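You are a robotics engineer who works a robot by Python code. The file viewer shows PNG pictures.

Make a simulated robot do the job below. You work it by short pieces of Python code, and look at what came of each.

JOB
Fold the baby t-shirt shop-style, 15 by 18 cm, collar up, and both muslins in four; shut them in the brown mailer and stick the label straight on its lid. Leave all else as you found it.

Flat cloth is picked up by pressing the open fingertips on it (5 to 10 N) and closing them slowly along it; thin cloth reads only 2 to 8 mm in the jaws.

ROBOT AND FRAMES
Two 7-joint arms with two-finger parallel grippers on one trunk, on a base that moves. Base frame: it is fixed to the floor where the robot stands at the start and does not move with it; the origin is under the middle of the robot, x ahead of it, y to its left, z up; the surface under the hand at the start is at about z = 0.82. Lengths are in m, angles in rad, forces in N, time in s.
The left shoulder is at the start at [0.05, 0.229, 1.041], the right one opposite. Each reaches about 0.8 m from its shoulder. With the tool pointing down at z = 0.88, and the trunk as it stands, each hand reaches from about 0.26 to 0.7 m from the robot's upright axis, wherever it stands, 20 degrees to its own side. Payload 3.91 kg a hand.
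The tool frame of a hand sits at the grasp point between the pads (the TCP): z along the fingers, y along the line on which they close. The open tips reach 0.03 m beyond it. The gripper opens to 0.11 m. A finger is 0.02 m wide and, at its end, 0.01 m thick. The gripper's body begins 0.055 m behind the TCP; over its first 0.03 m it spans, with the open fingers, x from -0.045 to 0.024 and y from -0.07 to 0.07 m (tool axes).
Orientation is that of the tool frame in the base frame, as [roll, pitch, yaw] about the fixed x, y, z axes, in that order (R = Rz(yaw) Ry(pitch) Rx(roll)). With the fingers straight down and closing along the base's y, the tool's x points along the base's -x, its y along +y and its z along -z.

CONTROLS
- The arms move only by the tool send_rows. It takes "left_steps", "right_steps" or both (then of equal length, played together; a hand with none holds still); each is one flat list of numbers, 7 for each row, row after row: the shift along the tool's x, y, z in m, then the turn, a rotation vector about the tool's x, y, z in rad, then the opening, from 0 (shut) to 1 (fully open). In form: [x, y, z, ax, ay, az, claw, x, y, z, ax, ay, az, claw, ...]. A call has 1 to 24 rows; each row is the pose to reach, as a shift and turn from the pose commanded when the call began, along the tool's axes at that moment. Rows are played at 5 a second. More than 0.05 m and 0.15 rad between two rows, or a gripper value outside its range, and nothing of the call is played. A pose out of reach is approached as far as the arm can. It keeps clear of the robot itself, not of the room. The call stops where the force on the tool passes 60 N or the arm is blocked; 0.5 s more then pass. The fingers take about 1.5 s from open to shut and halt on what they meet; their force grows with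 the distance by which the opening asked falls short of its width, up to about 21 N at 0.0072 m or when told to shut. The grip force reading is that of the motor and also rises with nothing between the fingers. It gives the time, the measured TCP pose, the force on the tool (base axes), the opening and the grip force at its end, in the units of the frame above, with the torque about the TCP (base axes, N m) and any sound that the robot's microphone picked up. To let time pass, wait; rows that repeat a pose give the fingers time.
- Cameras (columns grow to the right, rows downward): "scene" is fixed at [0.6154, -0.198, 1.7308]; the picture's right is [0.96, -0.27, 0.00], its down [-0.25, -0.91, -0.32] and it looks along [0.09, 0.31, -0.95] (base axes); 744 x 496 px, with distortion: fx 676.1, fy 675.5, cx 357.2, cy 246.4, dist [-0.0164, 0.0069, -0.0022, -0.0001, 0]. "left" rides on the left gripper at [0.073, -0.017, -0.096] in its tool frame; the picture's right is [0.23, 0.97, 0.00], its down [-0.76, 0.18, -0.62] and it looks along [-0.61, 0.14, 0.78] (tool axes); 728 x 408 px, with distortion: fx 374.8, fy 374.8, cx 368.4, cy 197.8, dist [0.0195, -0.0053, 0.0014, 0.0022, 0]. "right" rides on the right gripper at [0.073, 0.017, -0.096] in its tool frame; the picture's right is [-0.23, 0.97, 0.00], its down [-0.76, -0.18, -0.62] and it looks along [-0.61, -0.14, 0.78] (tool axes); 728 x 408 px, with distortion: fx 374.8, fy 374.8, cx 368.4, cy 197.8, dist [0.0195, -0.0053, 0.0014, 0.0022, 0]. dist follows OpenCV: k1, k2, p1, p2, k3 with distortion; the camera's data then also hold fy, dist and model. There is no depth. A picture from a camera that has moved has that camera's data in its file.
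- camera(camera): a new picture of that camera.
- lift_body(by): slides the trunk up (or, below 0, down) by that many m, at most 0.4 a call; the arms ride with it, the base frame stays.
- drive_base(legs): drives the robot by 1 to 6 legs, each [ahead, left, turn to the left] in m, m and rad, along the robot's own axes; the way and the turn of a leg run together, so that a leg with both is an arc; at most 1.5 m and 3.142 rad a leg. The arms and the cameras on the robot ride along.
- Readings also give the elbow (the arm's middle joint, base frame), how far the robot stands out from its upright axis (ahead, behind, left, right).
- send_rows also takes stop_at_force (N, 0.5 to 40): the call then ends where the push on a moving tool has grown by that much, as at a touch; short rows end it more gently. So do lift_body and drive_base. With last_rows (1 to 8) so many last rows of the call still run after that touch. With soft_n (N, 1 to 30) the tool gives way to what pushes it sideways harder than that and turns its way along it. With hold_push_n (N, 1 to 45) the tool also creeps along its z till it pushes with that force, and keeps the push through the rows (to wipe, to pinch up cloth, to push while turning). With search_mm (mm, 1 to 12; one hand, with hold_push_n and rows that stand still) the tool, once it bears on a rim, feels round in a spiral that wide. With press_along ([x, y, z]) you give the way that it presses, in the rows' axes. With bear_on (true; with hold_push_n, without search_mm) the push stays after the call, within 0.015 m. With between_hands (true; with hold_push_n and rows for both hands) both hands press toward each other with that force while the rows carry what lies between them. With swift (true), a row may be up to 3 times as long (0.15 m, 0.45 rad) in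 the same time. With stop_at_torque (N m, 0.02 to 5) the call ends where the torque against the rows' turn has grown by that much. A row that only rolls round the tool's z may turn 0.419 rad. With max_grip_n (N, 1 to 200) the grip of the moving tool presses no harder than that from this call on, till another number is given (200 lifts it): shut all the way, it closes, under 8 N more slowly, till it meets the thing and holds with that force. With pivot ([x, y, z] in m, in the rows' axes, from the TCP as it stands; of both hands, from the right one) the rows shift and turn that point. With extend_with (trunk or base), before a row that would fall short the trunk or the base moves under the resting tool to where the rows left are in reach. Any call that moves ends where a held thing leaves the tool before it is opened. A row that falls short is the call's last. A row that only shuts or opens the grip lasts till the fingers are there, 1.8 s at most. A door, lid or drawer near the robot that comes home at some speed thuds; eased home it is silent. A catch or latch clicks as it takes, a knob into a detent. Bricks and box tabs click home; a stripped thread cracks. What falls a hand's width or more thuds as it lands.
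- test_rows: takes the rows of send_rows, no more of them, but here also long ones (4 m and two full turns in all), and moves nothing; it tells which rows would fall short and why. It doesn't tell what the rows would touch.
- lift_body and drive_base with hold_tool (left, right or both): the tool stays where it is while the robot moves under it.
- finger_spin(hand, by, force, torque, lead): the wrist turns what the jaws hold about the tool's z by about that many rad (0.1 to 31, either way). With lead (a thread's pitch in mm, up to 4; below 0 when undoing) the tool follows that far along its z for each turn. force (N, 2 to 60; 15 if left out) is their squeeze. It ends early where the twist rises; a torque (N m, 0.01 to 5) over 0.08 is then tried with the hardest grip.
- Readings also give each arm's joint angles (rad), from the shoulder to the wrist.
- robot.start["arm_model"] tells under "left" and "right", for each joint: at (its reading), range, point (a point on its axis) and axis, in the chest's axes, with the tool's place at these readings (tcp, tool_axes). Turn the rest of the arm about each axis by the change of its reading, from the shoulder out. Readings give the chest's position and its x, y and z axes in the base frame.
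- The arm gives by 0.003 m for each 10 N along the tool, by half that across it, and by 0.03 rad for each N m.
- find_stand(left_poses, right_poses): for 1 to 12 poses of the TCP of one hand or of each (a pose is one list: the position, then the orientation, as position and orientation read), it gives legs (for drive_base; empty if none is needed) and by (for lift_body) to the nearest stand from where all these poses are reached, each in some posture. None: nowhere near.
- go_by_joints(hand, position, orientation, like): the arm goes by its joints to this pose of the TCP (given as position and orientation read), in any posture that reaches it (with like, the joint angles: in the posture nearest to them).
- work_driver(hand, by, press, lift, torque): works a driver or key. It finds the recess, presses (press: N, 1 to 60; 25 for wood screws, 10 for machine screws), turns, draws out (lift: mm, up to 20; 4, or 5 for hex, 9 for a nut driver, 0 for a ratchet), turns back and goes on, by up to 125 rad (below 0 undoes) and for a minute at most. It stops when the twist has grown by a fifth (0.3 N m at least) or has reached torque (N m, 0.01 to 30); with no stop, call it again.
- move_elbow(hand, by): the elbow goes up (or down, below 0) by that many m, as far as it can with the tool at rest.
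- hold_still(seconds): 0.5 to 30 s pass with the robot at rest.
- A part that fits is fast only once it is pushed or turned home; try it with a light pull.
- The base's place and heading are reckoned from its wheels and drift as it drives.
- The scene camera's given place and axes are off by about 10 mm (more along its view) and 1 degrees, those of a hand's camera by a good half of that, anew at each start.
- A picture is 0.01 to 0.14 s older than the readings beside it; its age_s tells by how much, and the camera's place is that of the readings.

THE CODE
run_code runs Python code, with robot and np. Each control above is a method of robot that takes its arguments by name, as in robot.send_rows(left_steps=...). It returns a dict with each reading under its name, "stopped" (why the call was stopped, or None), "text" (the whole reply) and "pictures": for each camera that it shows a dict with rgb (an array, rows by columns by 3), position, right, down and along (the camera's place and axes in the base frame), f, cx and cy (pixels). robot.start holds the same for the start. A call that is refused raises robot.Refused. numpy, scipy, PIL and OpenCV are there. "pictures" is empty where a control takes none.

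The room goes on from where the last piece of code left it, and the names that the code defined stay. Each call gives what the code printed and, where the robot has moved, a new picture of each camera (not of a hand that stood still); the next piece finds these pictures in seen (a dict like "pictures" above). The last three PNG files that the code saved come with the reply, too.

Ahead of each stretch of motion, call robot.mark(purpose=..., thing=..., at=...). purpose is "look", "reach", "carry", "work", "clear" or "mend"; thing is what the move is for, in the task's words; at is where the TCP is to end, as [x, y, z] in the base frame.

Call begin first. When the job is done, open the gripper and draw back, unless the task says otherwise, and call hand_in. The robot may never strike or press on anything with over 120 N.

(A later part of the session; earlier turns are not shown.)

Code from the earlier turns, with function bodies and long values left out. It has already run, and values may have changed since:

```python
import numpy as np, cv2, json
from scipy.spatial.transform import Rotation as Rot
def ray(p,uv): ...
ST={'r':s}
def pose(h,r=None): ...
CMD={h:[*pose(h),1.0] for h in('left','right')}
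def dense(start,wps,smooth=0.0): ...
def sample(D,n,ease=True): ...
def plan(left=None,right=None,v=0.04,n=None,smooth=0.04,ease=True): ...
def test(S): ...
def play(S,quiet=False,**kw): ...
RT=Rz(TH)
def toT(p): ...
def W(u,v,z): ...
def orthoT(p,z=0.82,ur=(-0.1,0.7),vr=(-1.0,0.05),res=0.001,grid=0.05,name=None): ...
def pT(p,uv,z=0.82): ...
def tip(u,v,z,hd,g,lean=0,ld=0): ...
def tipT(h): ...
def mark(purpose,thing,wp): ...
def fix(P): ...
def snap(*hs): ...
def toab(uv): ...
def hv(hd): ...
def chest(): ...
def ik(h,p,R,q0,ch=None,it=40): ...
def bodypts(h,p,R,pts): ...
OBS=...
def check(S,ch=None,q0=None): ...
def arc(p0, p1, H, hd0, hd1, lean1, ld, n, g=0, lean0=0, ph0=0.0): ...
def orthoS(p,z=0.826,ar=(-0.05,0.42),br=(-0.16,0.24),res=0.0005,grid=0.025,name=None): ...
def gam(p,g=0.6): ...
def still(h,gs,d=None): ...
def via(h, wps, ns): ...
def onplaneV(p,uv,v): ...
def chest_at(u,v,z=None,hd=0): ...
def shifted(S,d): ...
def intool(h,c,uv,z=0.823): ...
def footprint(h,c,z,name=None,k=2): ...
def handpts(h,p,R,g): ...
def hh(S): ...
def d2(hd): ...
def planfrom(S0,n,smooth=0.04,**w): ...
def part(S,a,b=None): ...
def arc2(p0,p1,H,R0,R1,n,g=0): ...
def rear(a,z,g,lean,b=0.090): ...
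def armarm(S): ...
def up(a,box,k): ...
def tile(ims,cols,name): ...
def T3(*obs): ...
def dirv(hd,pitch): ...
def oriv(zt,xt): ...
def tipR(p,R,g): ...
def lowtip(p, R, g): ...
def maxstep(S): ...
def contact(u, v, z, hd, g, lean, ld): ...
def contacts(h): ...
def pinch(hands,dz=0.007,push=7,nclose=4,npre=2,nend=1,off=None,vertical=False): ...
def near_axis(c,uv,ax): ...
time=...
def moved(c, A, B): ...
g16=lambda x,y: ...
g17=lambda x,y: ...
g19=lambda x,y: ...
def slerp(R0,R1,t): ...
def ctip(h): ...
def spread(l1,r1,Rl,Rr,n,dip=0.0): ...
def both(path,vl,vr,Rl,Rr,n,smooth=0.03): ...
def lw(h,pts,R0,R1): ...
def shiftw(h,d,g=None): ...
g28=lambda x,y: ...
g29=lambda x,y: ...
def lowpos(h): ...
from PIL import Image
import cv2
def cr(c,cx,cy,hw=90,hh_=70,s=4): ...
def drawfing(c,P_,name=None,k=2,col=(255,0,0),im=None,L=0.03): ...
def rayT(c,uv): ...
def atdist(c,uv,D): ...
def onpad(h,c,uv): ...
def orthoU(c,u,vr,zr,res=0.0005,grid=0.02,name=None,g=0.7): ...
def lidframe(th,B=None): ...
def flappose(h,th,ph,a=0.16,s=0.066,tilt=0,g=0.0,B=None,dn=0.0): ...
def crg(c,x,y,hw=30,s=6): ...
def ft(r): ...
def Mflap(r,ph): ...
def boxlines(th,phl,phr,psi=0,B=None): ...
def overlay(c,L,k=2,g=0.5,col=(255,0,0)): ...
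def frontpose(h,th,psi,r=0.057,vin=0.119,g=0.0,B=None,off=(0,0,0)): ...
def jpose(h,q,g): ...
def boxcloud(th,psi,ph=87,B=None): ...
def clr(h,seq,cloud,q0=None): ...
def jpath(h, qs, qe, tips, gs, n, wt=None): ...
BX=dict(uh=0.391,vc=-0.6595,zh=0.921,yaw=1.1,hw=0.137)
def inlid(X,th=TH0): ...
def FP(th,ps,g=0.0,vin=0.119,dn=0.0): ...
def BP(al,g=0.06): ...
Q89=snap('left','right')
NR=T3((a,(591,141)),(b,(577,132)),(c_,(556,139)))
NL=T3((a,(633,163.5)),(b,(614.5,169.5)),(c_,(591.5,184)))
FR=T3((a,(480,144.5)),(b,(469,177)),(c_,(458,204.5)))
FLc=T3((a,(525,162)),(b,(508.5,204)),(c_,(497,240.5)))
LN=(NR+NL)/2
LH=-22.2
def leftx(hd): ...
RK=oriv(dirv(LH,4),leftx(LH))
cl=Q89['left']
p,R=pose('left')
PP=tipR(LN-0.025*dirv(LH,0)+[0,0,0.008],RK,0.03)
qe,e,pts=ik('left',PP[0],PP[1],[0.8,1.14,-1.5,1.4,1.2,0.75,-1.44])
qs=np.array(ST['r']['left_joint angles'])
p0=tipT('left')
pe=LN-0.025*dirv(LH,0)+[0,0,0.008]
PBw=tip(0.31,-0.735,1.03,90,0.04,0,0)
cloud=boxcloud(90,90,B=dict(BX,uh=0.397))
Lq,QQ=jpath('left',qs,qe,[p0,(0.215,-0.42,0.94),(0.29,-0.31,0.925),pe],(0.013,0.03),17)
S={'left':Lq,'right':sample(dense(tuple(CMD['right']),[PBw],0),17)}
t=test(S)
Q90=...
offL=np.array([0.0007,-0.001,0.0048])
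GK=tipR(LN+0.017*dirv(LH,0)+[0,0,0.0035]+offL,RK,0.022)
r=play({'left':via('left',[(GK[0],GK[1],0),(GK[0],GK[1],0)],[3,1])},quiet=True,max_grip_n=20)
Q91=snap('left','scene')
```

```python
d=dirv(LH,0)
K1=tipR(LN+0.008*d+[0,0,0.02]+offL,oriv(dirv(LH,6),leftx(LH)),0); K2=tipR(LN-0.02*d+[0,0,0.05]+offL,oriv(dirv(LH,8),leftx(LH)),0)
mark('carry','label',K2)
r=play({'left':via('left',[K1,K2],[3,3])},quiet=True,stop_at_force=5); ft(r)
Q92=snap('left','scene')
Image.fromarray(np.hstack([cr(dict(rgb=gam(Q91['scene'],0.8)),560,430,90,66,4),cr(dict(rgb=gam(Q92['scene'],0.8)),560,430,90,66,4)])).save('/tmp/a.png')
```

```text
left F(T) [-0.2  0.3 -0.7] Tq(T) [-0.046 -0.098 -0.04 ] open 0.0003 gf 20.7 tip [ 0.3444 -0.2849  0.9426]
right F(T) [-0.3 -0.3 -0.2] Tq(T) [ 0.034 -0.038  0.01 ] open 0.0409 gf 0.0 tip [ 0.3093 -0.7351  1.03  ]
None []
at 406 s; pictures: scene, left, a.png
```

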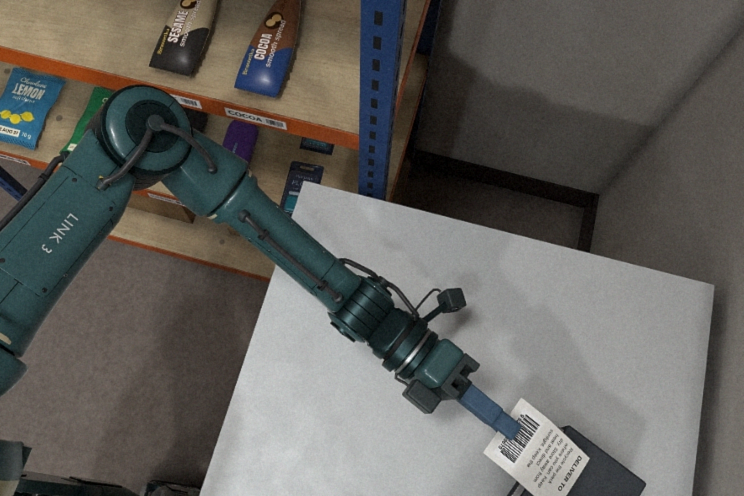

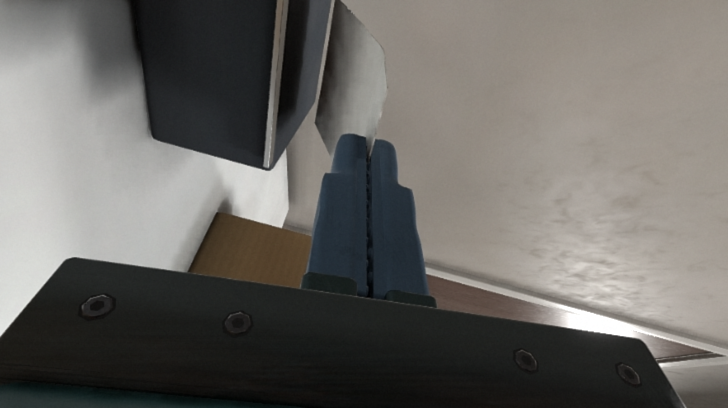

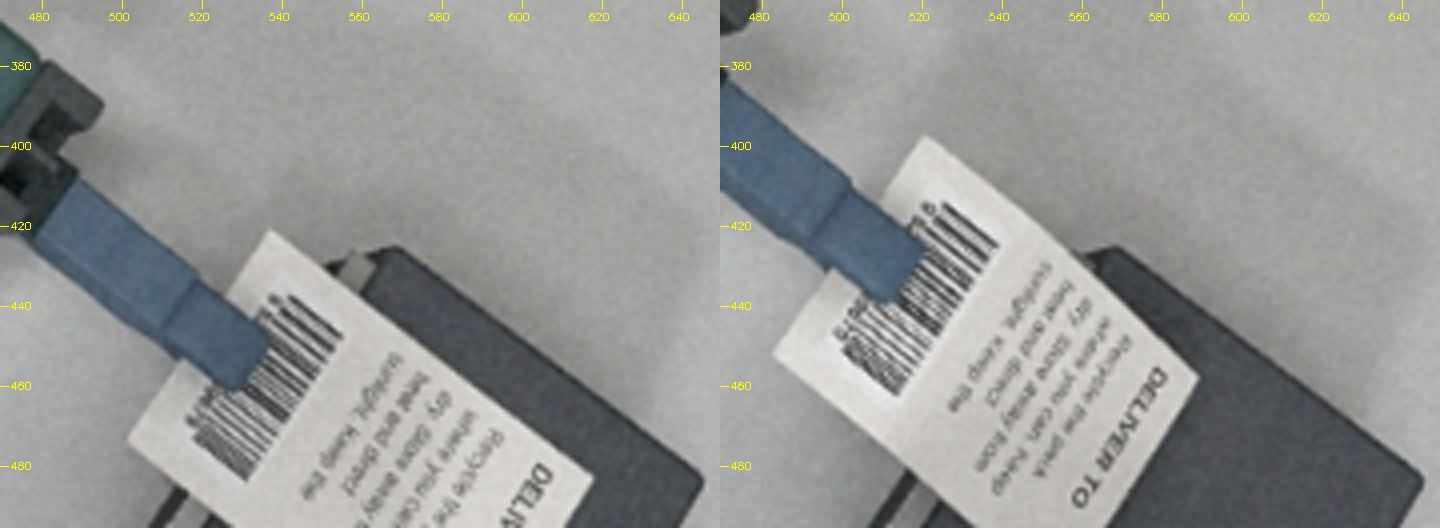

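```python
cr_=Q90['right']
print('front edge',pT(cr_,(620,5),0.923),pT(cr_,(585,245),0.923),'back edge',pT(cr_,(199,0),0.923),pT(cr_,(283,172),0.923),pT(cr_,(342,293),0.923),'left edge',pT(cr_,(345,292),0.923),pT(cr_,(482,265),0.923))
print('back corners Q89',pT(Q89['right'],(317,247),0.922),pT(Q89['right'],(680,186),0.922))
RH=oriv(dirv(1,6),leftx(1)); pe=np.array([0.228,-0.66,1.025]); PH=tipR(pe,RH,0)
qs=np.array(ST['r']['left_joint angles'])
for q3 in (-1.4,-1.6):
    qe,e,pts=ik('left',PH[0],PH[1],[0.7,0.35,q3,2.1,-0.7,-1.75,-0.1]); print(qe.round(2),round(e,4),toT(pts[3]).round(2),toT(pts[5]).round(2))
Lq,QQ=jpath('left',qs,qe,[tipT('left'),(0.325,-0.295,1.01),(0.29,-0.42,1.06),(0.25,-0.58,1.06),pe],(0,0),24,wt=lambda t:max(0,(t-0.08)/0.92)); Lq[-1]=PH
print(QQ[::3].round(2)); print([ (R[:,2]@RT).round(1).tolist() for p,R,g in Lq[::3]]); print([ (R[:,1]@RT).round(1).tolist() for p,R,g in Lq[::3]])
S={'left':Lq}; maxstep(S); t=test(S); check(S); armarm(S); clr('left',Lq,cloud)
```

```text
front edge [ 0.1758 -0.7249  0.923 ] [ 0.174 -0.533  0.923] back edge [ 0.3979 -0.7829  0.923 ] [ 0.3962 -0.6659  0.923 ] [ 0.3939 -0.5195  0.923 ] left edge [ 0.3906 -0.5203  0.923 ] [ 0.2604 -0.5279  0.923 ]
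back corners Q89 [ 0.4016 -0.8124  0.922 ] [ 0.395  -0.5107  0.922 ]
[ 0.72  0.29 -1.51  2.21 -0.75 -1.82 -0.27] 0.0001 [ 0.06 -0.38  0.98] [ 0.01 -0.66  1.05]
[ 0.78  0.3  -1.56  2.21 -0.72 -1.85 -0.23] 0.0001 [ 0.07 -0.38  0.99] [ 0.01 -0.66  1.05]
[[ 0.63  1.41 -1.26  1.67  1.18  0.45 -1.44]
 [ 0.73  1.53 -1.27  1.82  1.1   0.35 -1.39]
 [ 0.94  1.6  -1.31  2.03  0.84  0.03 -1.22]
 [ 1.11  1.56 -1.36  2.26  0.53 -0.34 -1.02]
 [ 1.16  1.4  -1.41  2.44  0.21 -0.73 -0.82]
 [ 1.08  1.13 -1.46  2.52 -0.1  -1.11 -0.62]
 [ 0.95  0.78 -1.51  2.48 -0.39 -1.45 -0.44]
 [ 0.82  0.43 -1.54  2.32 -0.61 -1.72 -0.3 ]]
[[0.9, -0.4, -0.1], [0.9, -0.4, -0.2], [0.8, -0.4, -0.3], [0.8, -0.4, -0.4], [0.9, -0.3, -0.4], [0.9, -0.3, -0.3], [1.0, -0.2, -0.2], [1.0, -0.1, -0.1]]
[[0.1, -0.1, 1.0], [0.1, -0.1, 1.0], [0.2, -0.3, 0.9], [0.1, -0.5, 0.8], [0.1, -0.6, 0.8], [0.1, -0.5, 0.8], [0.1, -0.3, 0.9], [0.1, -0.1, 1.0]]
left maxstep 0.024 0.096
every row is in reach
left ikerr 0.0062 {'wall': (0.056, 23), 'printer': (0.13, 0), 'shelf': (0.097, 8)} lowest body z 0.888 q [ 0.59  0.28 -1.4   2.21 -0.84 -1.72 -0.37] elbow [ 0.0249 -0.3795  0.9513]
arm-arm min 0.075 at 23
left clear [0.217, 0.216, 0.217, 0.219, 0.215, 0.206, 0.192, 0.181, 0.171, 0.162, 0.154, 0.145, 0.135, 0.129, 0.117, 0.104, 0.095, 0.089, 0.082, 0.074, 0.067, 0.063, 0.06, 0.058]
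at 406 s; pictures: scene
```

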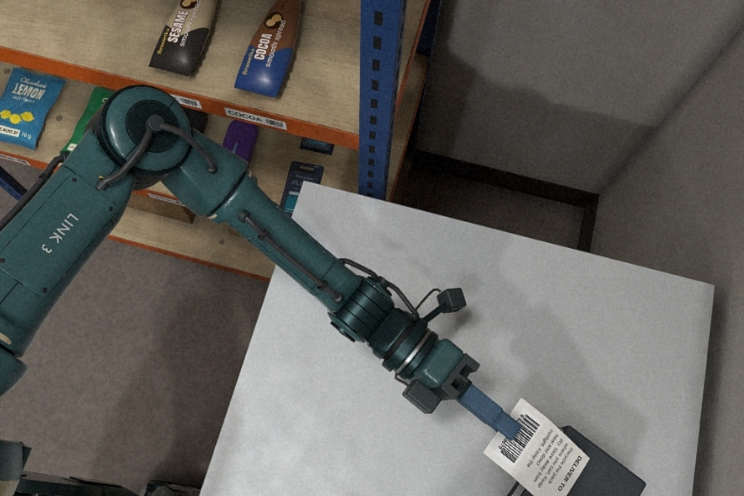

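```python
Lq,QQ=jpath('left',qs,qe,[tipT('left'),(0.335,-0.295,1.01),(0.325,-0.43,1.06),(0.275,-0.59,1.055),pe],(0,0),22,wt=lambda t:max(0,(t-0.08)/0.92)); Lq[-1]=PH
print(QQ[:,3].max())
S={'left':Lq}; maxstep(S); armarm(S)
t=test({'left':Lq+[tipR((0.235,-0.66,0.945),oriv(dirv(1,14),leftx(1)),0),tipR((0.17,-0.66,0.945),oriv(dirv(1,14),leftx(1)),0)]})
t=test(S)
if 'every row' in t['text']:
    mark('carry','label',PH)
    r=play(S); time.sleep(1.0); print(tipT('left'))
    Q93=snap('left','right')
```

```text
2.425014847597886
left maxstep 0.026 0.103
arm-arm min 0.075 at 21
every row is in reach
every row is in reach
t=411.2 stop=None
 left: T=[ 0.1988 -0.6593  1.0244] F=[0.0, 0.5, -0.7] open=0.0003 gf=21.2 q=[0.637, 0.293, -1.443, 2.21, -0.796, -1.752, -0.328]
 right: T=[ 0.3095 -0.735   1.0599] F=[-0.3, -0.3, 0.0] open=0.0409 gf=0.2 q=[1.691, 0.33, -1.595, 1.396, 1.688, -1.609, -0.508]
 left joints allow a turn about the tool's z of: [2.967, -2.269]
 stops so far: 1
[ 0.2286 -0.6588  1.021 ]
at 411 s; pictures: scene, left
```

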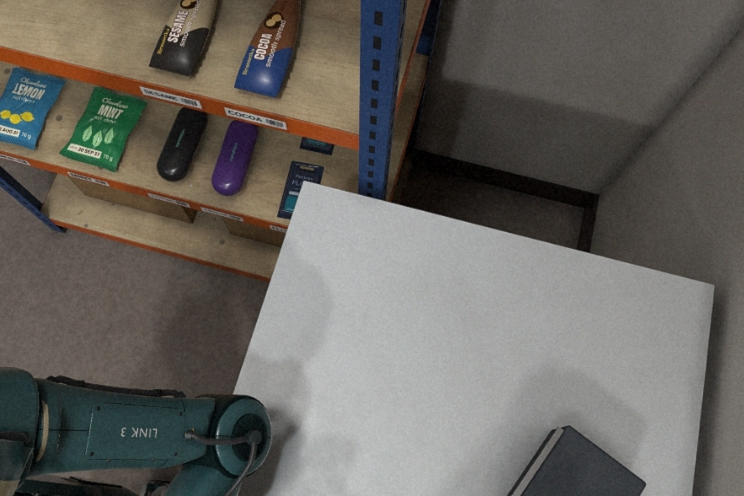

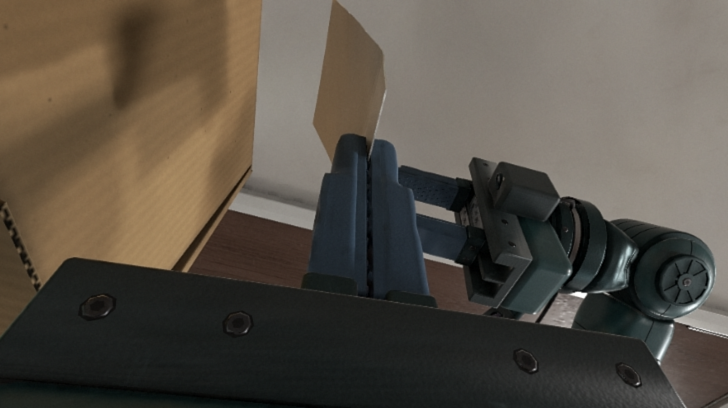

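```python
cl,cr_=Q93['left'],Q93['right']
Image.fromarray(cv2.resize(gam(cr_,0.8),None,fx=2,fy=2,interpolation=cv2.INTER_CUBIC)).save('/tmp/a.png')
Image.fromarray(cr(dict(rgb=gam(cl,0.7)),355,95,60,95,5)).save('/tmp/b.png')
```

```text
at 411 s; pictures: a.png, b.png
```

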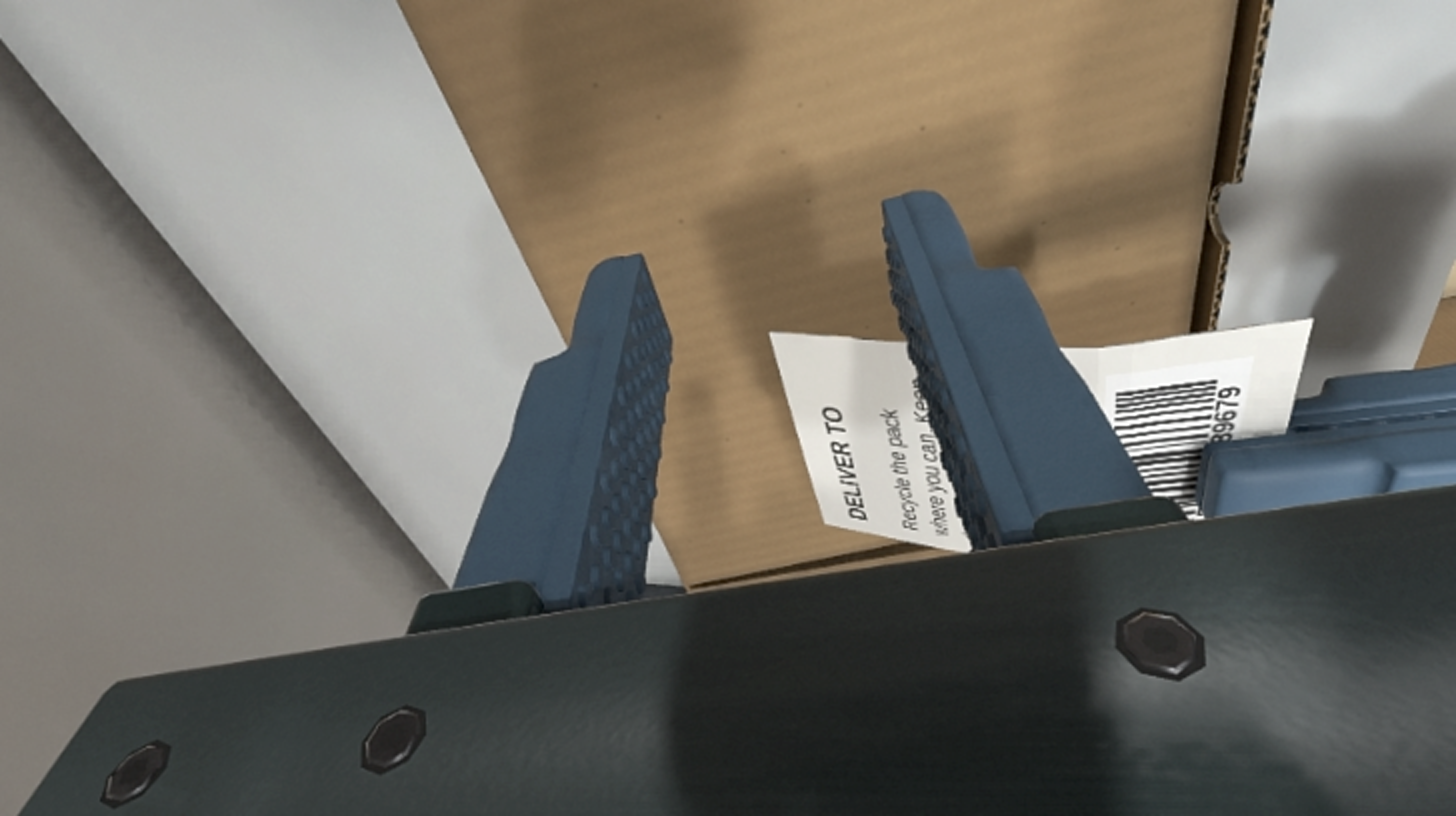

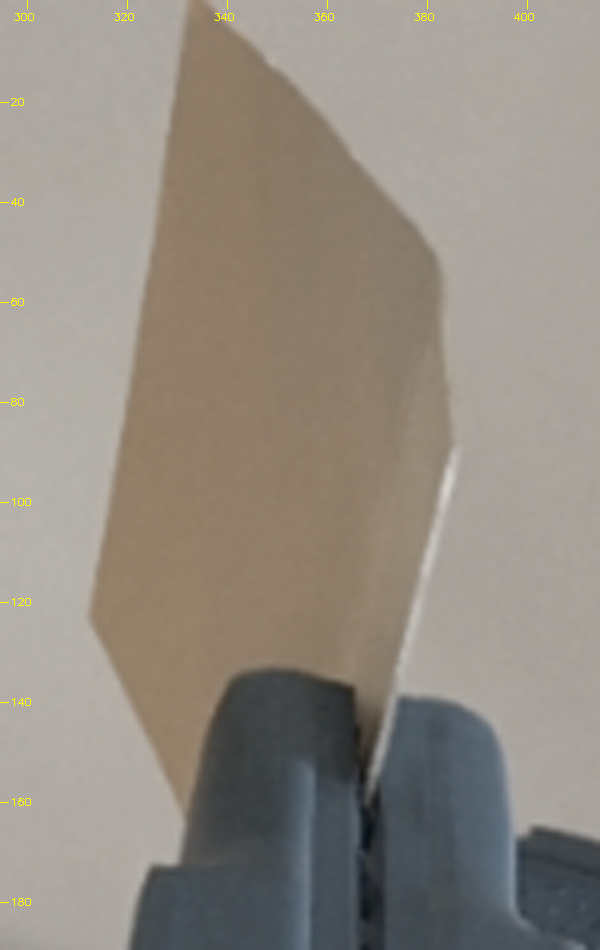

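```python
f1=T3((cl,(313,123)),(cr_,(384.5,165.5))); f2=T3((cl,(333,-2)),(cr_,(412.5,261.5)))
print('far edge dir',np.degrees(np.arctan2(*(f2-f1)[[1,0]]))-90,np.linalg.norm(f2-f1))
zf=(f1[2]+f2[2])/2; g1,g2=pT(cr_,(384.5,165.5),zf),pT(cr_,(412.5,261.5),zf); print(g1,g2,np.degrees(np.arctan2(*(g2-g1)[[1,0]]))-90)
n1=pT(cr_,(656,159.5),1.023); n2=pT(cr_,(644,215),1.023); print(n1,n2,np.degrees(np.arctan2(*(n2-n1)[[1,0]]))-90,'side',np.degrees(np.arctan2(*(g1-n1)[[1,0]])))
e=[pT(cr_,uv,0.923) for uv in ((199,0),(283,172),(342,293),(620,5),(596,160))]; print(np.degrees(np.arctan2(*(e[2]-e[0])[[1,0]]))-90,np.degrees(np.arctan2(*(e[4]-e[3])[[1,0]]))-90)
```

```text
[ 0.3161 -0.6948  0.9865] [[-0.1, 0.1], [-0.1, 0.2]]
[ 0.314  -0.6203  0.9873] [[1.1, -0.7], [0.1, -1.0]]
far edge dir 1.6146212718786046 0.07453388491149512
[ 0.3159 -0.6952  0.9869] [ 0.3143 -0.6189  0.9869] 1.2013081711377964
[ 0.2069 -0.6955  1.023 ] [ 0.2057 -0.6651  1.023 ] 2.26050191114129 side 0.15769440781541177
0.826533253755926 0.1111458926165767
at 411 s; pictures: none, as the robot has not moved
```

```python
offL=np.array([-0.0006,-0.0012,0.004]); hdL=0.7
def LPz(u,z,pitch,g=0.0,dn=0): 
    R=oriv(dirv(hdL,pitch),leftx(hdL)); p,R,g_=tipR(np.array([u,-0.6615,z])+offL,R,g); return (p+R[:,1]*dn,R,g_)
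S=plan(left=[LPz(0.240,0.962,7),LPz(0.233,0.941,10)],n=8,smooth=0.01)
S['right']=sample(dense(tuple(CMD['right']),[tip(0.306,-0.70,1.0,90.7,0.018,0,0)],0),8)
maxstep(S); t=test(S); hh(S)
if 'every row' in t['text']:
    mark('carry','label',S['left'][-1])
    r=play(S,quiet=True); ft(r)
    Q94=snap('left','right')
```

```text
left maxstep 0.012 0.031
right maxstep 0.007 0.002
every row is in reach
hand-hand min 0.062 at 4
left F(T) [-0.3  0.3 -0.7] Tq(T) [-0.01 -0.1  -0.04] open 0.0003 gf 20.6 tip [ 0.2317 -0.6616  0.9409]
right F(T) [ 0.  -0.2  0.1] Tq(T) [0.017 0.01  0.01 ] open 0.017 gf 0.0 tip [ 0.3057 -0.6998  0.9998]
None []
at 414 s; pictures: scene, right, left
```

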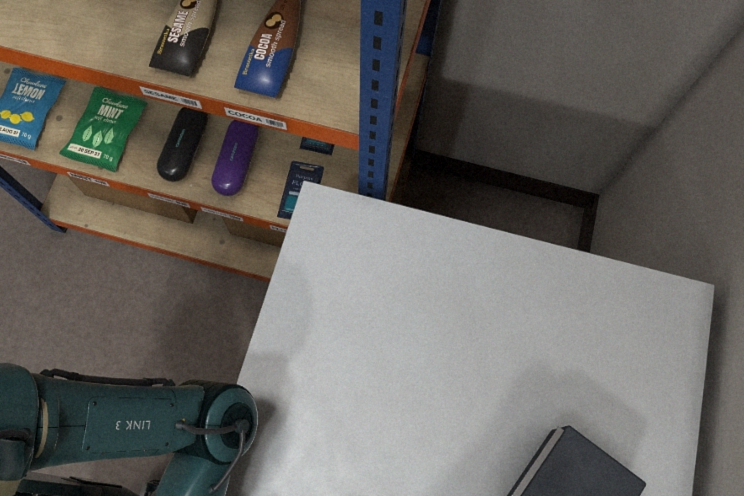

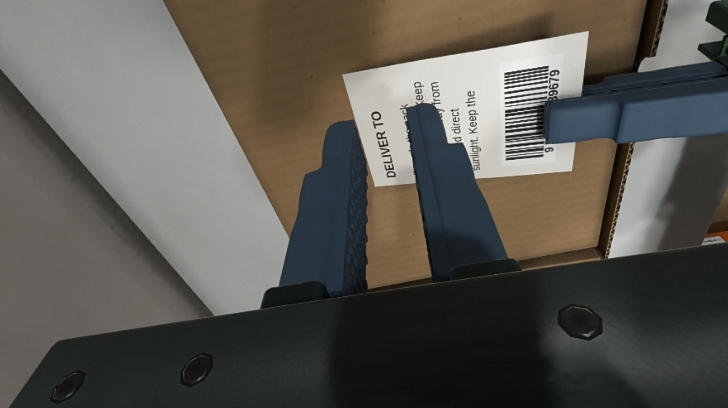

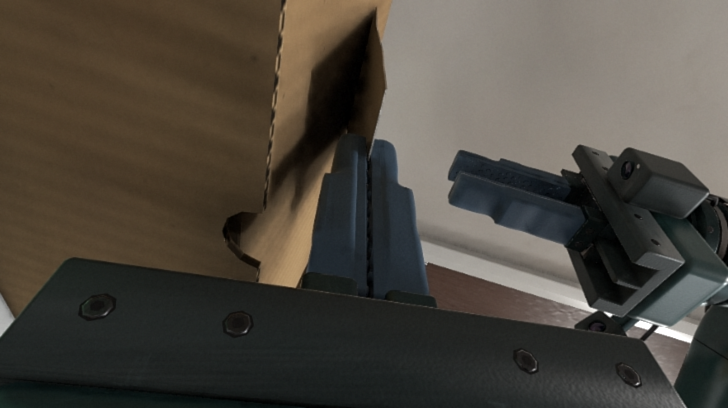

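```python
print(tipT('left'), tipT('right'))
```

```text
[ 0.2317 -0.6616  0.9409] [ 0.3057 -0.6998  0.9998]
at 414 s; pictures: none, as the robot has not moved
```

```python
Q95=snap('left','right','scene')
Image.fromarray(Q95['left']['rgb']).resize((1456,816),Image.LANCZOS).save('l.png')
Image.fromarray(Q95['right']['rgb']).resize((1456,816),Image.LANCZOS).save('r.png')
orthoT(Q95['right'],0.923,(0.12,0.46),(-0.86,-0.46),0.0005,0.05,'o.png')
print(offL,hdL)
```

```text
[-0.0006 -0.0012  0.004 ] 0.7
at 414 s; pictures: l.png, r.png, o.png
```

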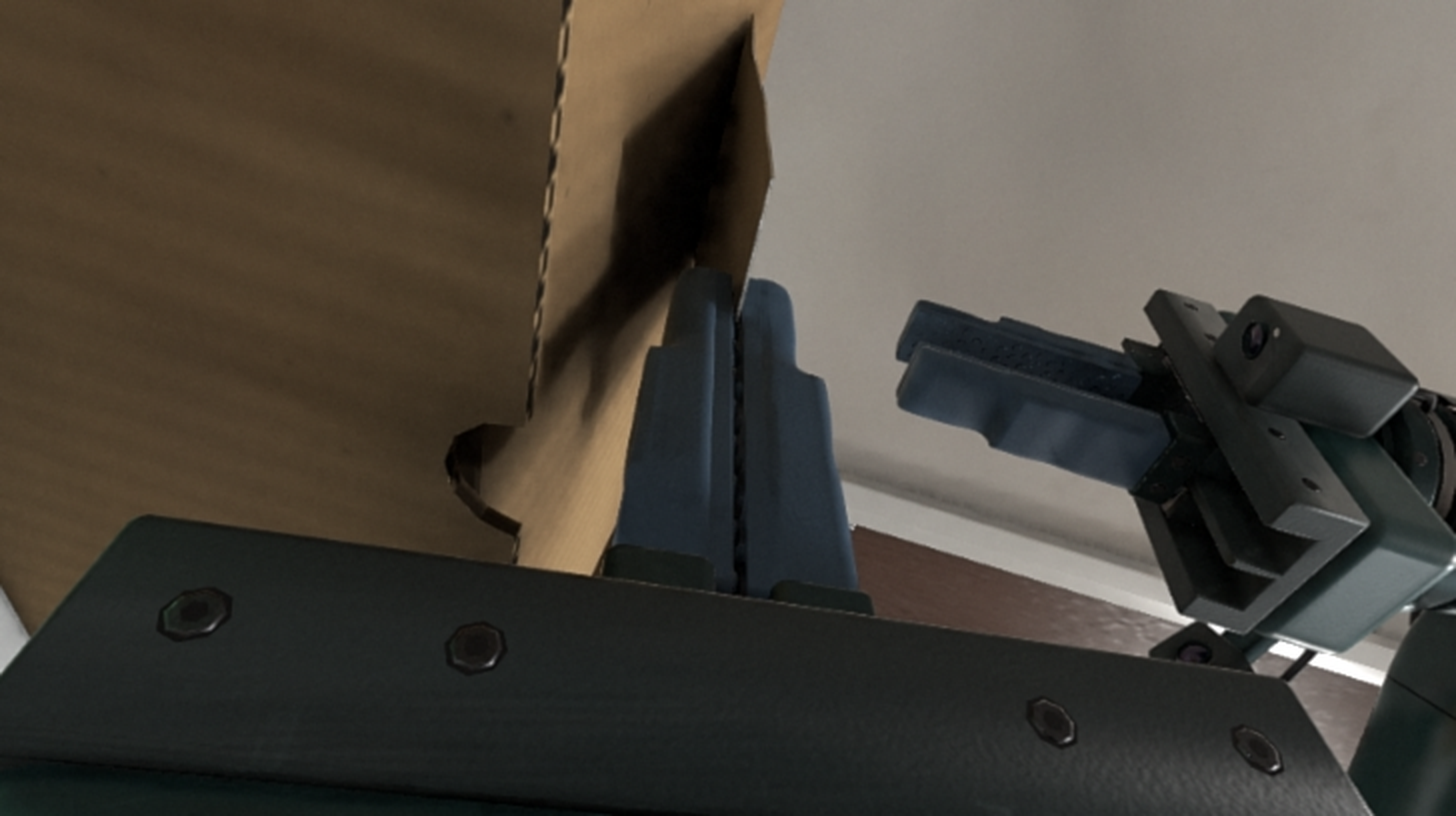

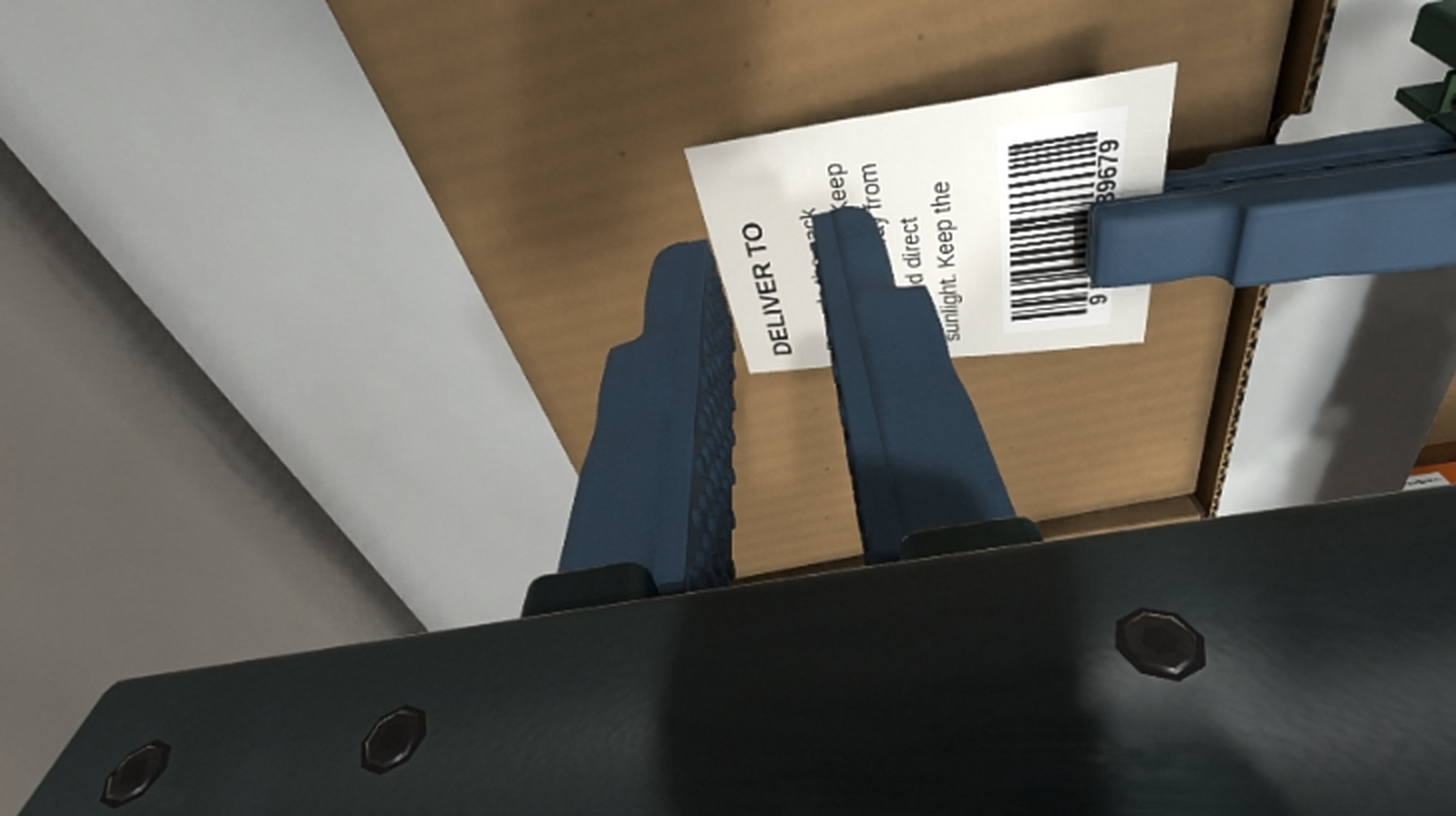

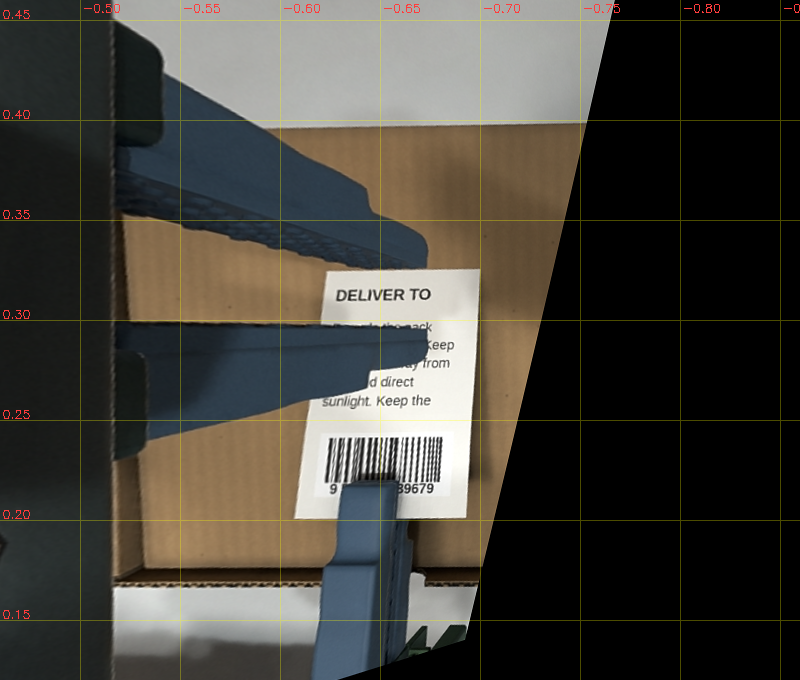

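```python
w1=tip(0.304,-0.664,0.965,90.7,0.017); w2=tip(0.304,-0.6615,0.943,90.7,0.017); w3=tip(0.304,-0.6615,0.917,90.7,0.017)
S=plan(right=[w1,w2],n=5); hh(S); t=test(S)
mark('work','label',w3)
r=play(S,quiet=True); ft(r)
r=play({'right':via('right',[w3],[7])},quiet=True,stop_at_force=7); ft(r)
```

```text
hand-hand min 0.041 at 4
every row is in reach
left F(T) [-0.4  0.3 -0.6] Tq(T) [-0.013 -0.113 -0.05 ] open 0.0003 gf 21.5 tip [ 0.2318 -0.6616  0.9411]
right F(T) [-0.2 -0.3  0. ] Tq(T) [ 0.038 -0.024  0.01 ] open 0.017 gf 0.1 tip [ 0.303  -0.6618  0.9423]
None []
left F(T) [ 0.1  0.2 -0.8] Tq(T) [ 0.035 -0.096 -0.05 ] open 0.0003 gf 20.9 tip [ 0.2321 -0.6615  0.9407]
right F(T) [-0.1  0.1  0.9] Tq(T) [ 0.055 -0.013  0.03 ] open 0.017 gf 0.0 tip [ 0.303  -0.6615  0.9263]
stopped in row 7 (right hand): the force on the tool changed by as much as was asked; the commanded pose now lies on the row's line, as far along as the tool got []
at 417 s; pictures: scene, right
```

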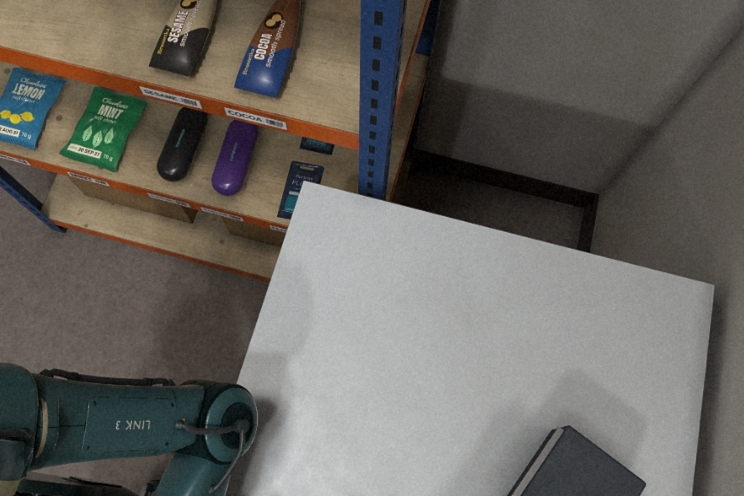

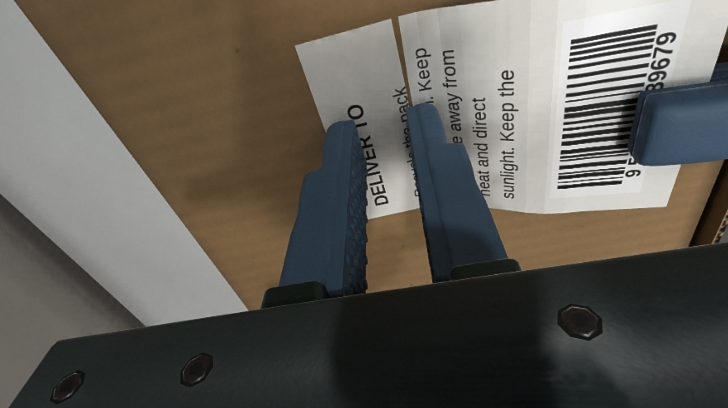

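```python
Q96=snap('left','right')
Image.fromarray(Q96['left']['rgb']).resize((1456,816),Image.LANCZOS).save('l.png')
Image.fromarray(Q96['right']['rgb']).resize((1456,816),Image.LANCZOS).save('r.png')
orthoT(Q96['right'],0.923,(0.17,0.40),(-0.76,-0.56),0.00025,0.05,'o.png')
```

```text
at 417 s; pictures: l.png, r.png, o.png
```

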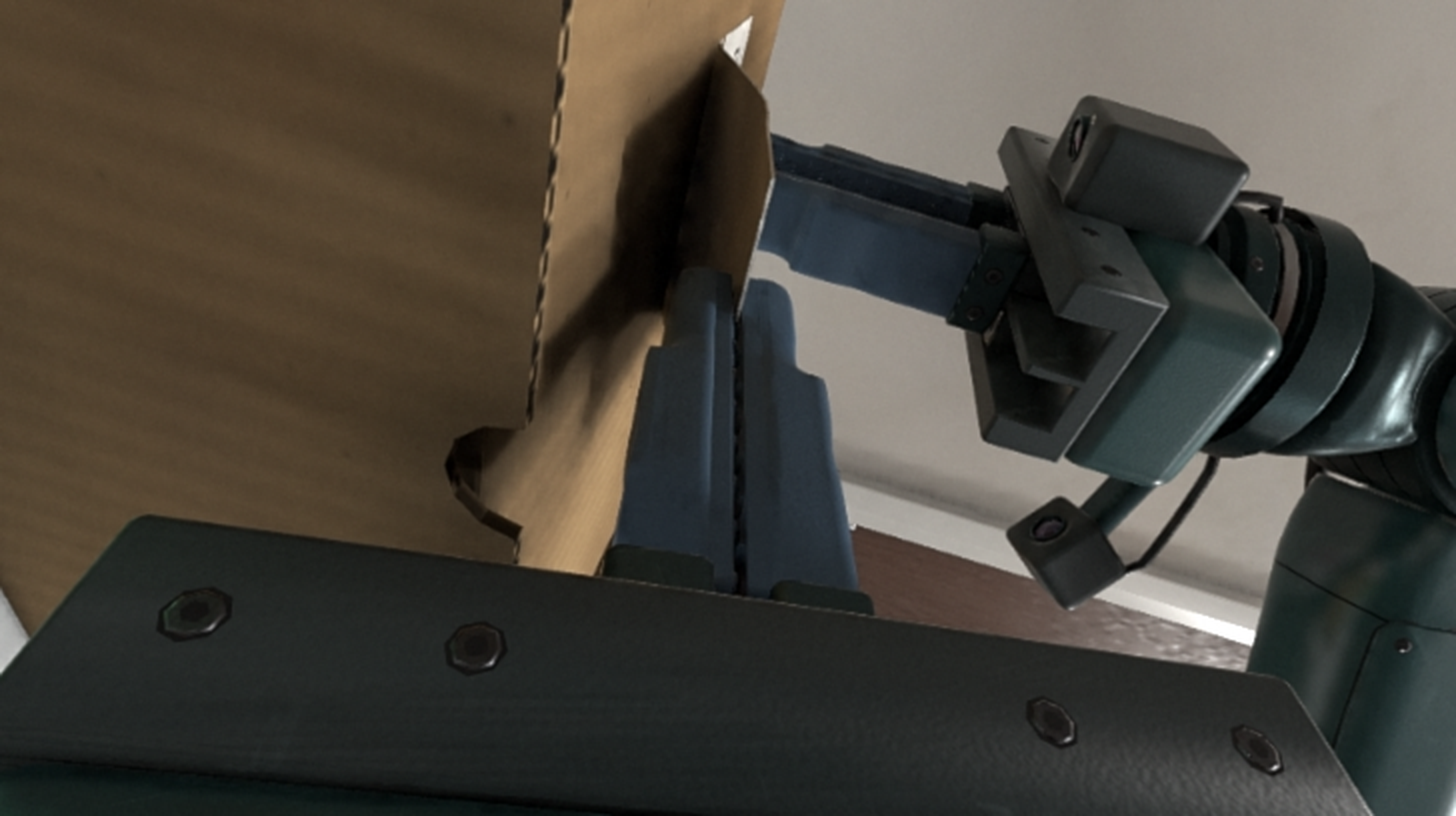

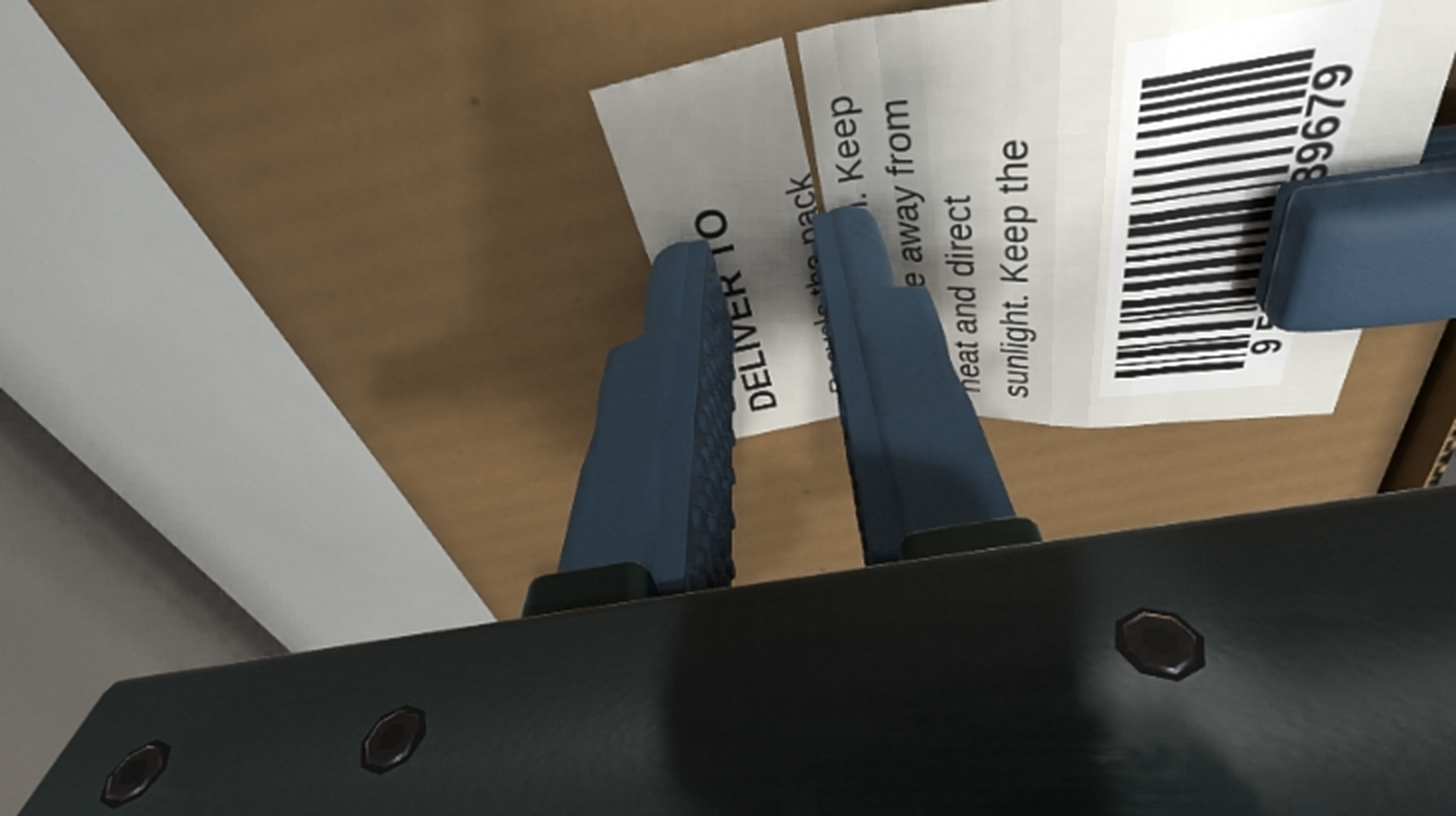

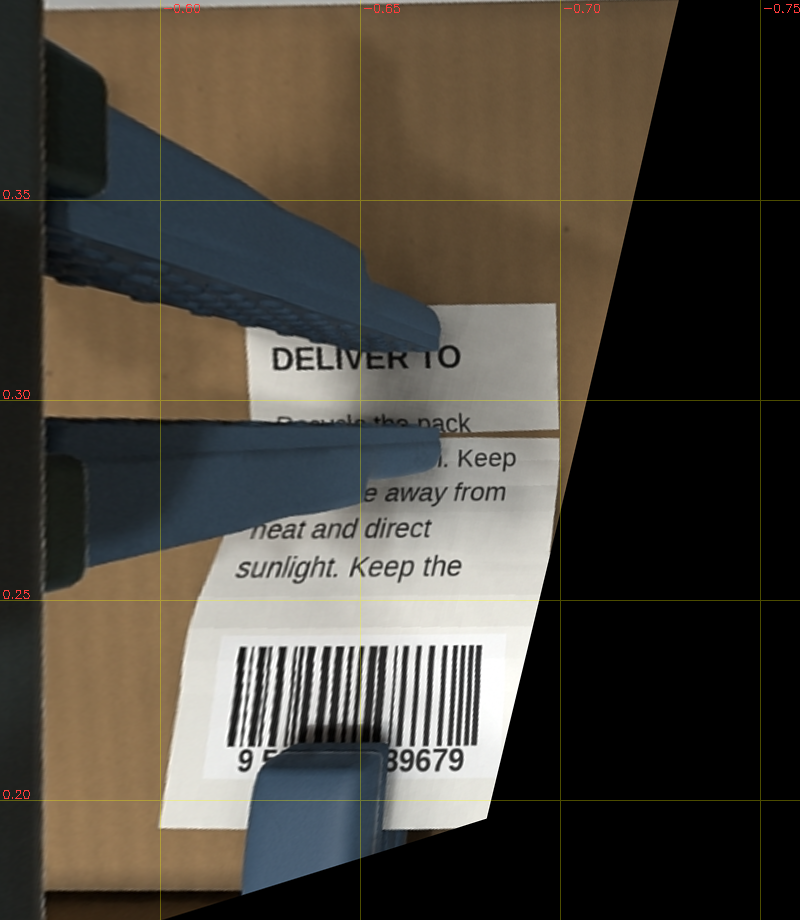

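```python
c=tuple(CMD['right'])
mark('work','label',c)
r=play({'right':[c]*4},quiet=True,hold_push_n=6,bear_on=True); ft(r)
print(CMD['left'][0], LPz(0.232,0.937,10)[0], tipT('left'))
```

```text
left F(T) [ 1.   0.1 -1.2] Tq(T) [ 0.06 -0.08 -0.05] open 0.0003 gf 20.7 tip [ 0.2321 -0.6615  0.9407]
right F(T) [-1.  -0.7  6.1] Tq(T) [-0.013 -0.055  0.   ] open 0.0167 gf 0.0 tip [ 0.3031 -0.6614  0.9259]
None []
[ 0.48   -0.4502  0.9502] [ 0.4792 -0.4497  0.9462] [ 0.2321 -0.6615  0.9407]
at 418 s; pictures: scene
```

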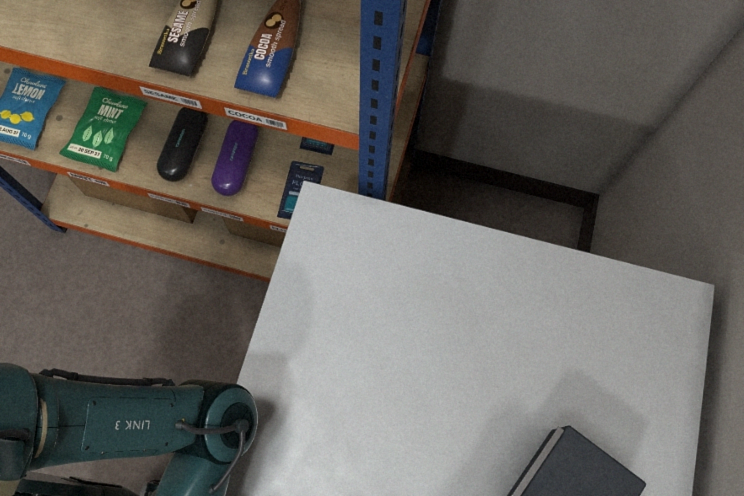

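```python
g=0.013
a=LPz(0.233,0.941,10,g,g/2); b=LPz(0.205,0.941,10,g,g/2); c=LPz(0.165,0.945,10,g,g/2)
S={'left':via('left',[a,b,c],[3,4,3])}
t=test(S)
mark('clear','label',c)
if 'every row' in t['text']:
    r=play(S,quiet=True); ft(r)
Q97=snap('left','right')
Image.fromarray(Q97['left']['rgb']).resize((1456,816),Image.LANCZOS).save('l.png')
Image.fromarray(Q97['right']['rgb']).resize((1456,816),Image.LANCZOS).save('r.png')
orthoT(Q97['right'],0.923,(0.17,0.40),(-0.76,-0.56),0.00025,0.05,'o.png')
```

```text
every row is in reach
left F(T) [-0.2  0.3 -0.7] Tq(T) [-0.005 -0.108 -0.04 ] open 0.0133 gf 0.1 tip [ 0.1652 -0.6615  0.9516]
right F(T) [-1.2 -0.3  5.9] Tq(T) [-0.007 -0.027  0.01 ] open 0.0167 gf 0.0 tip [ 0.3029 -0.6612  0.926 ]
None []
at 421 s; pictures: scene, left, l.png, r.png, o.png
```

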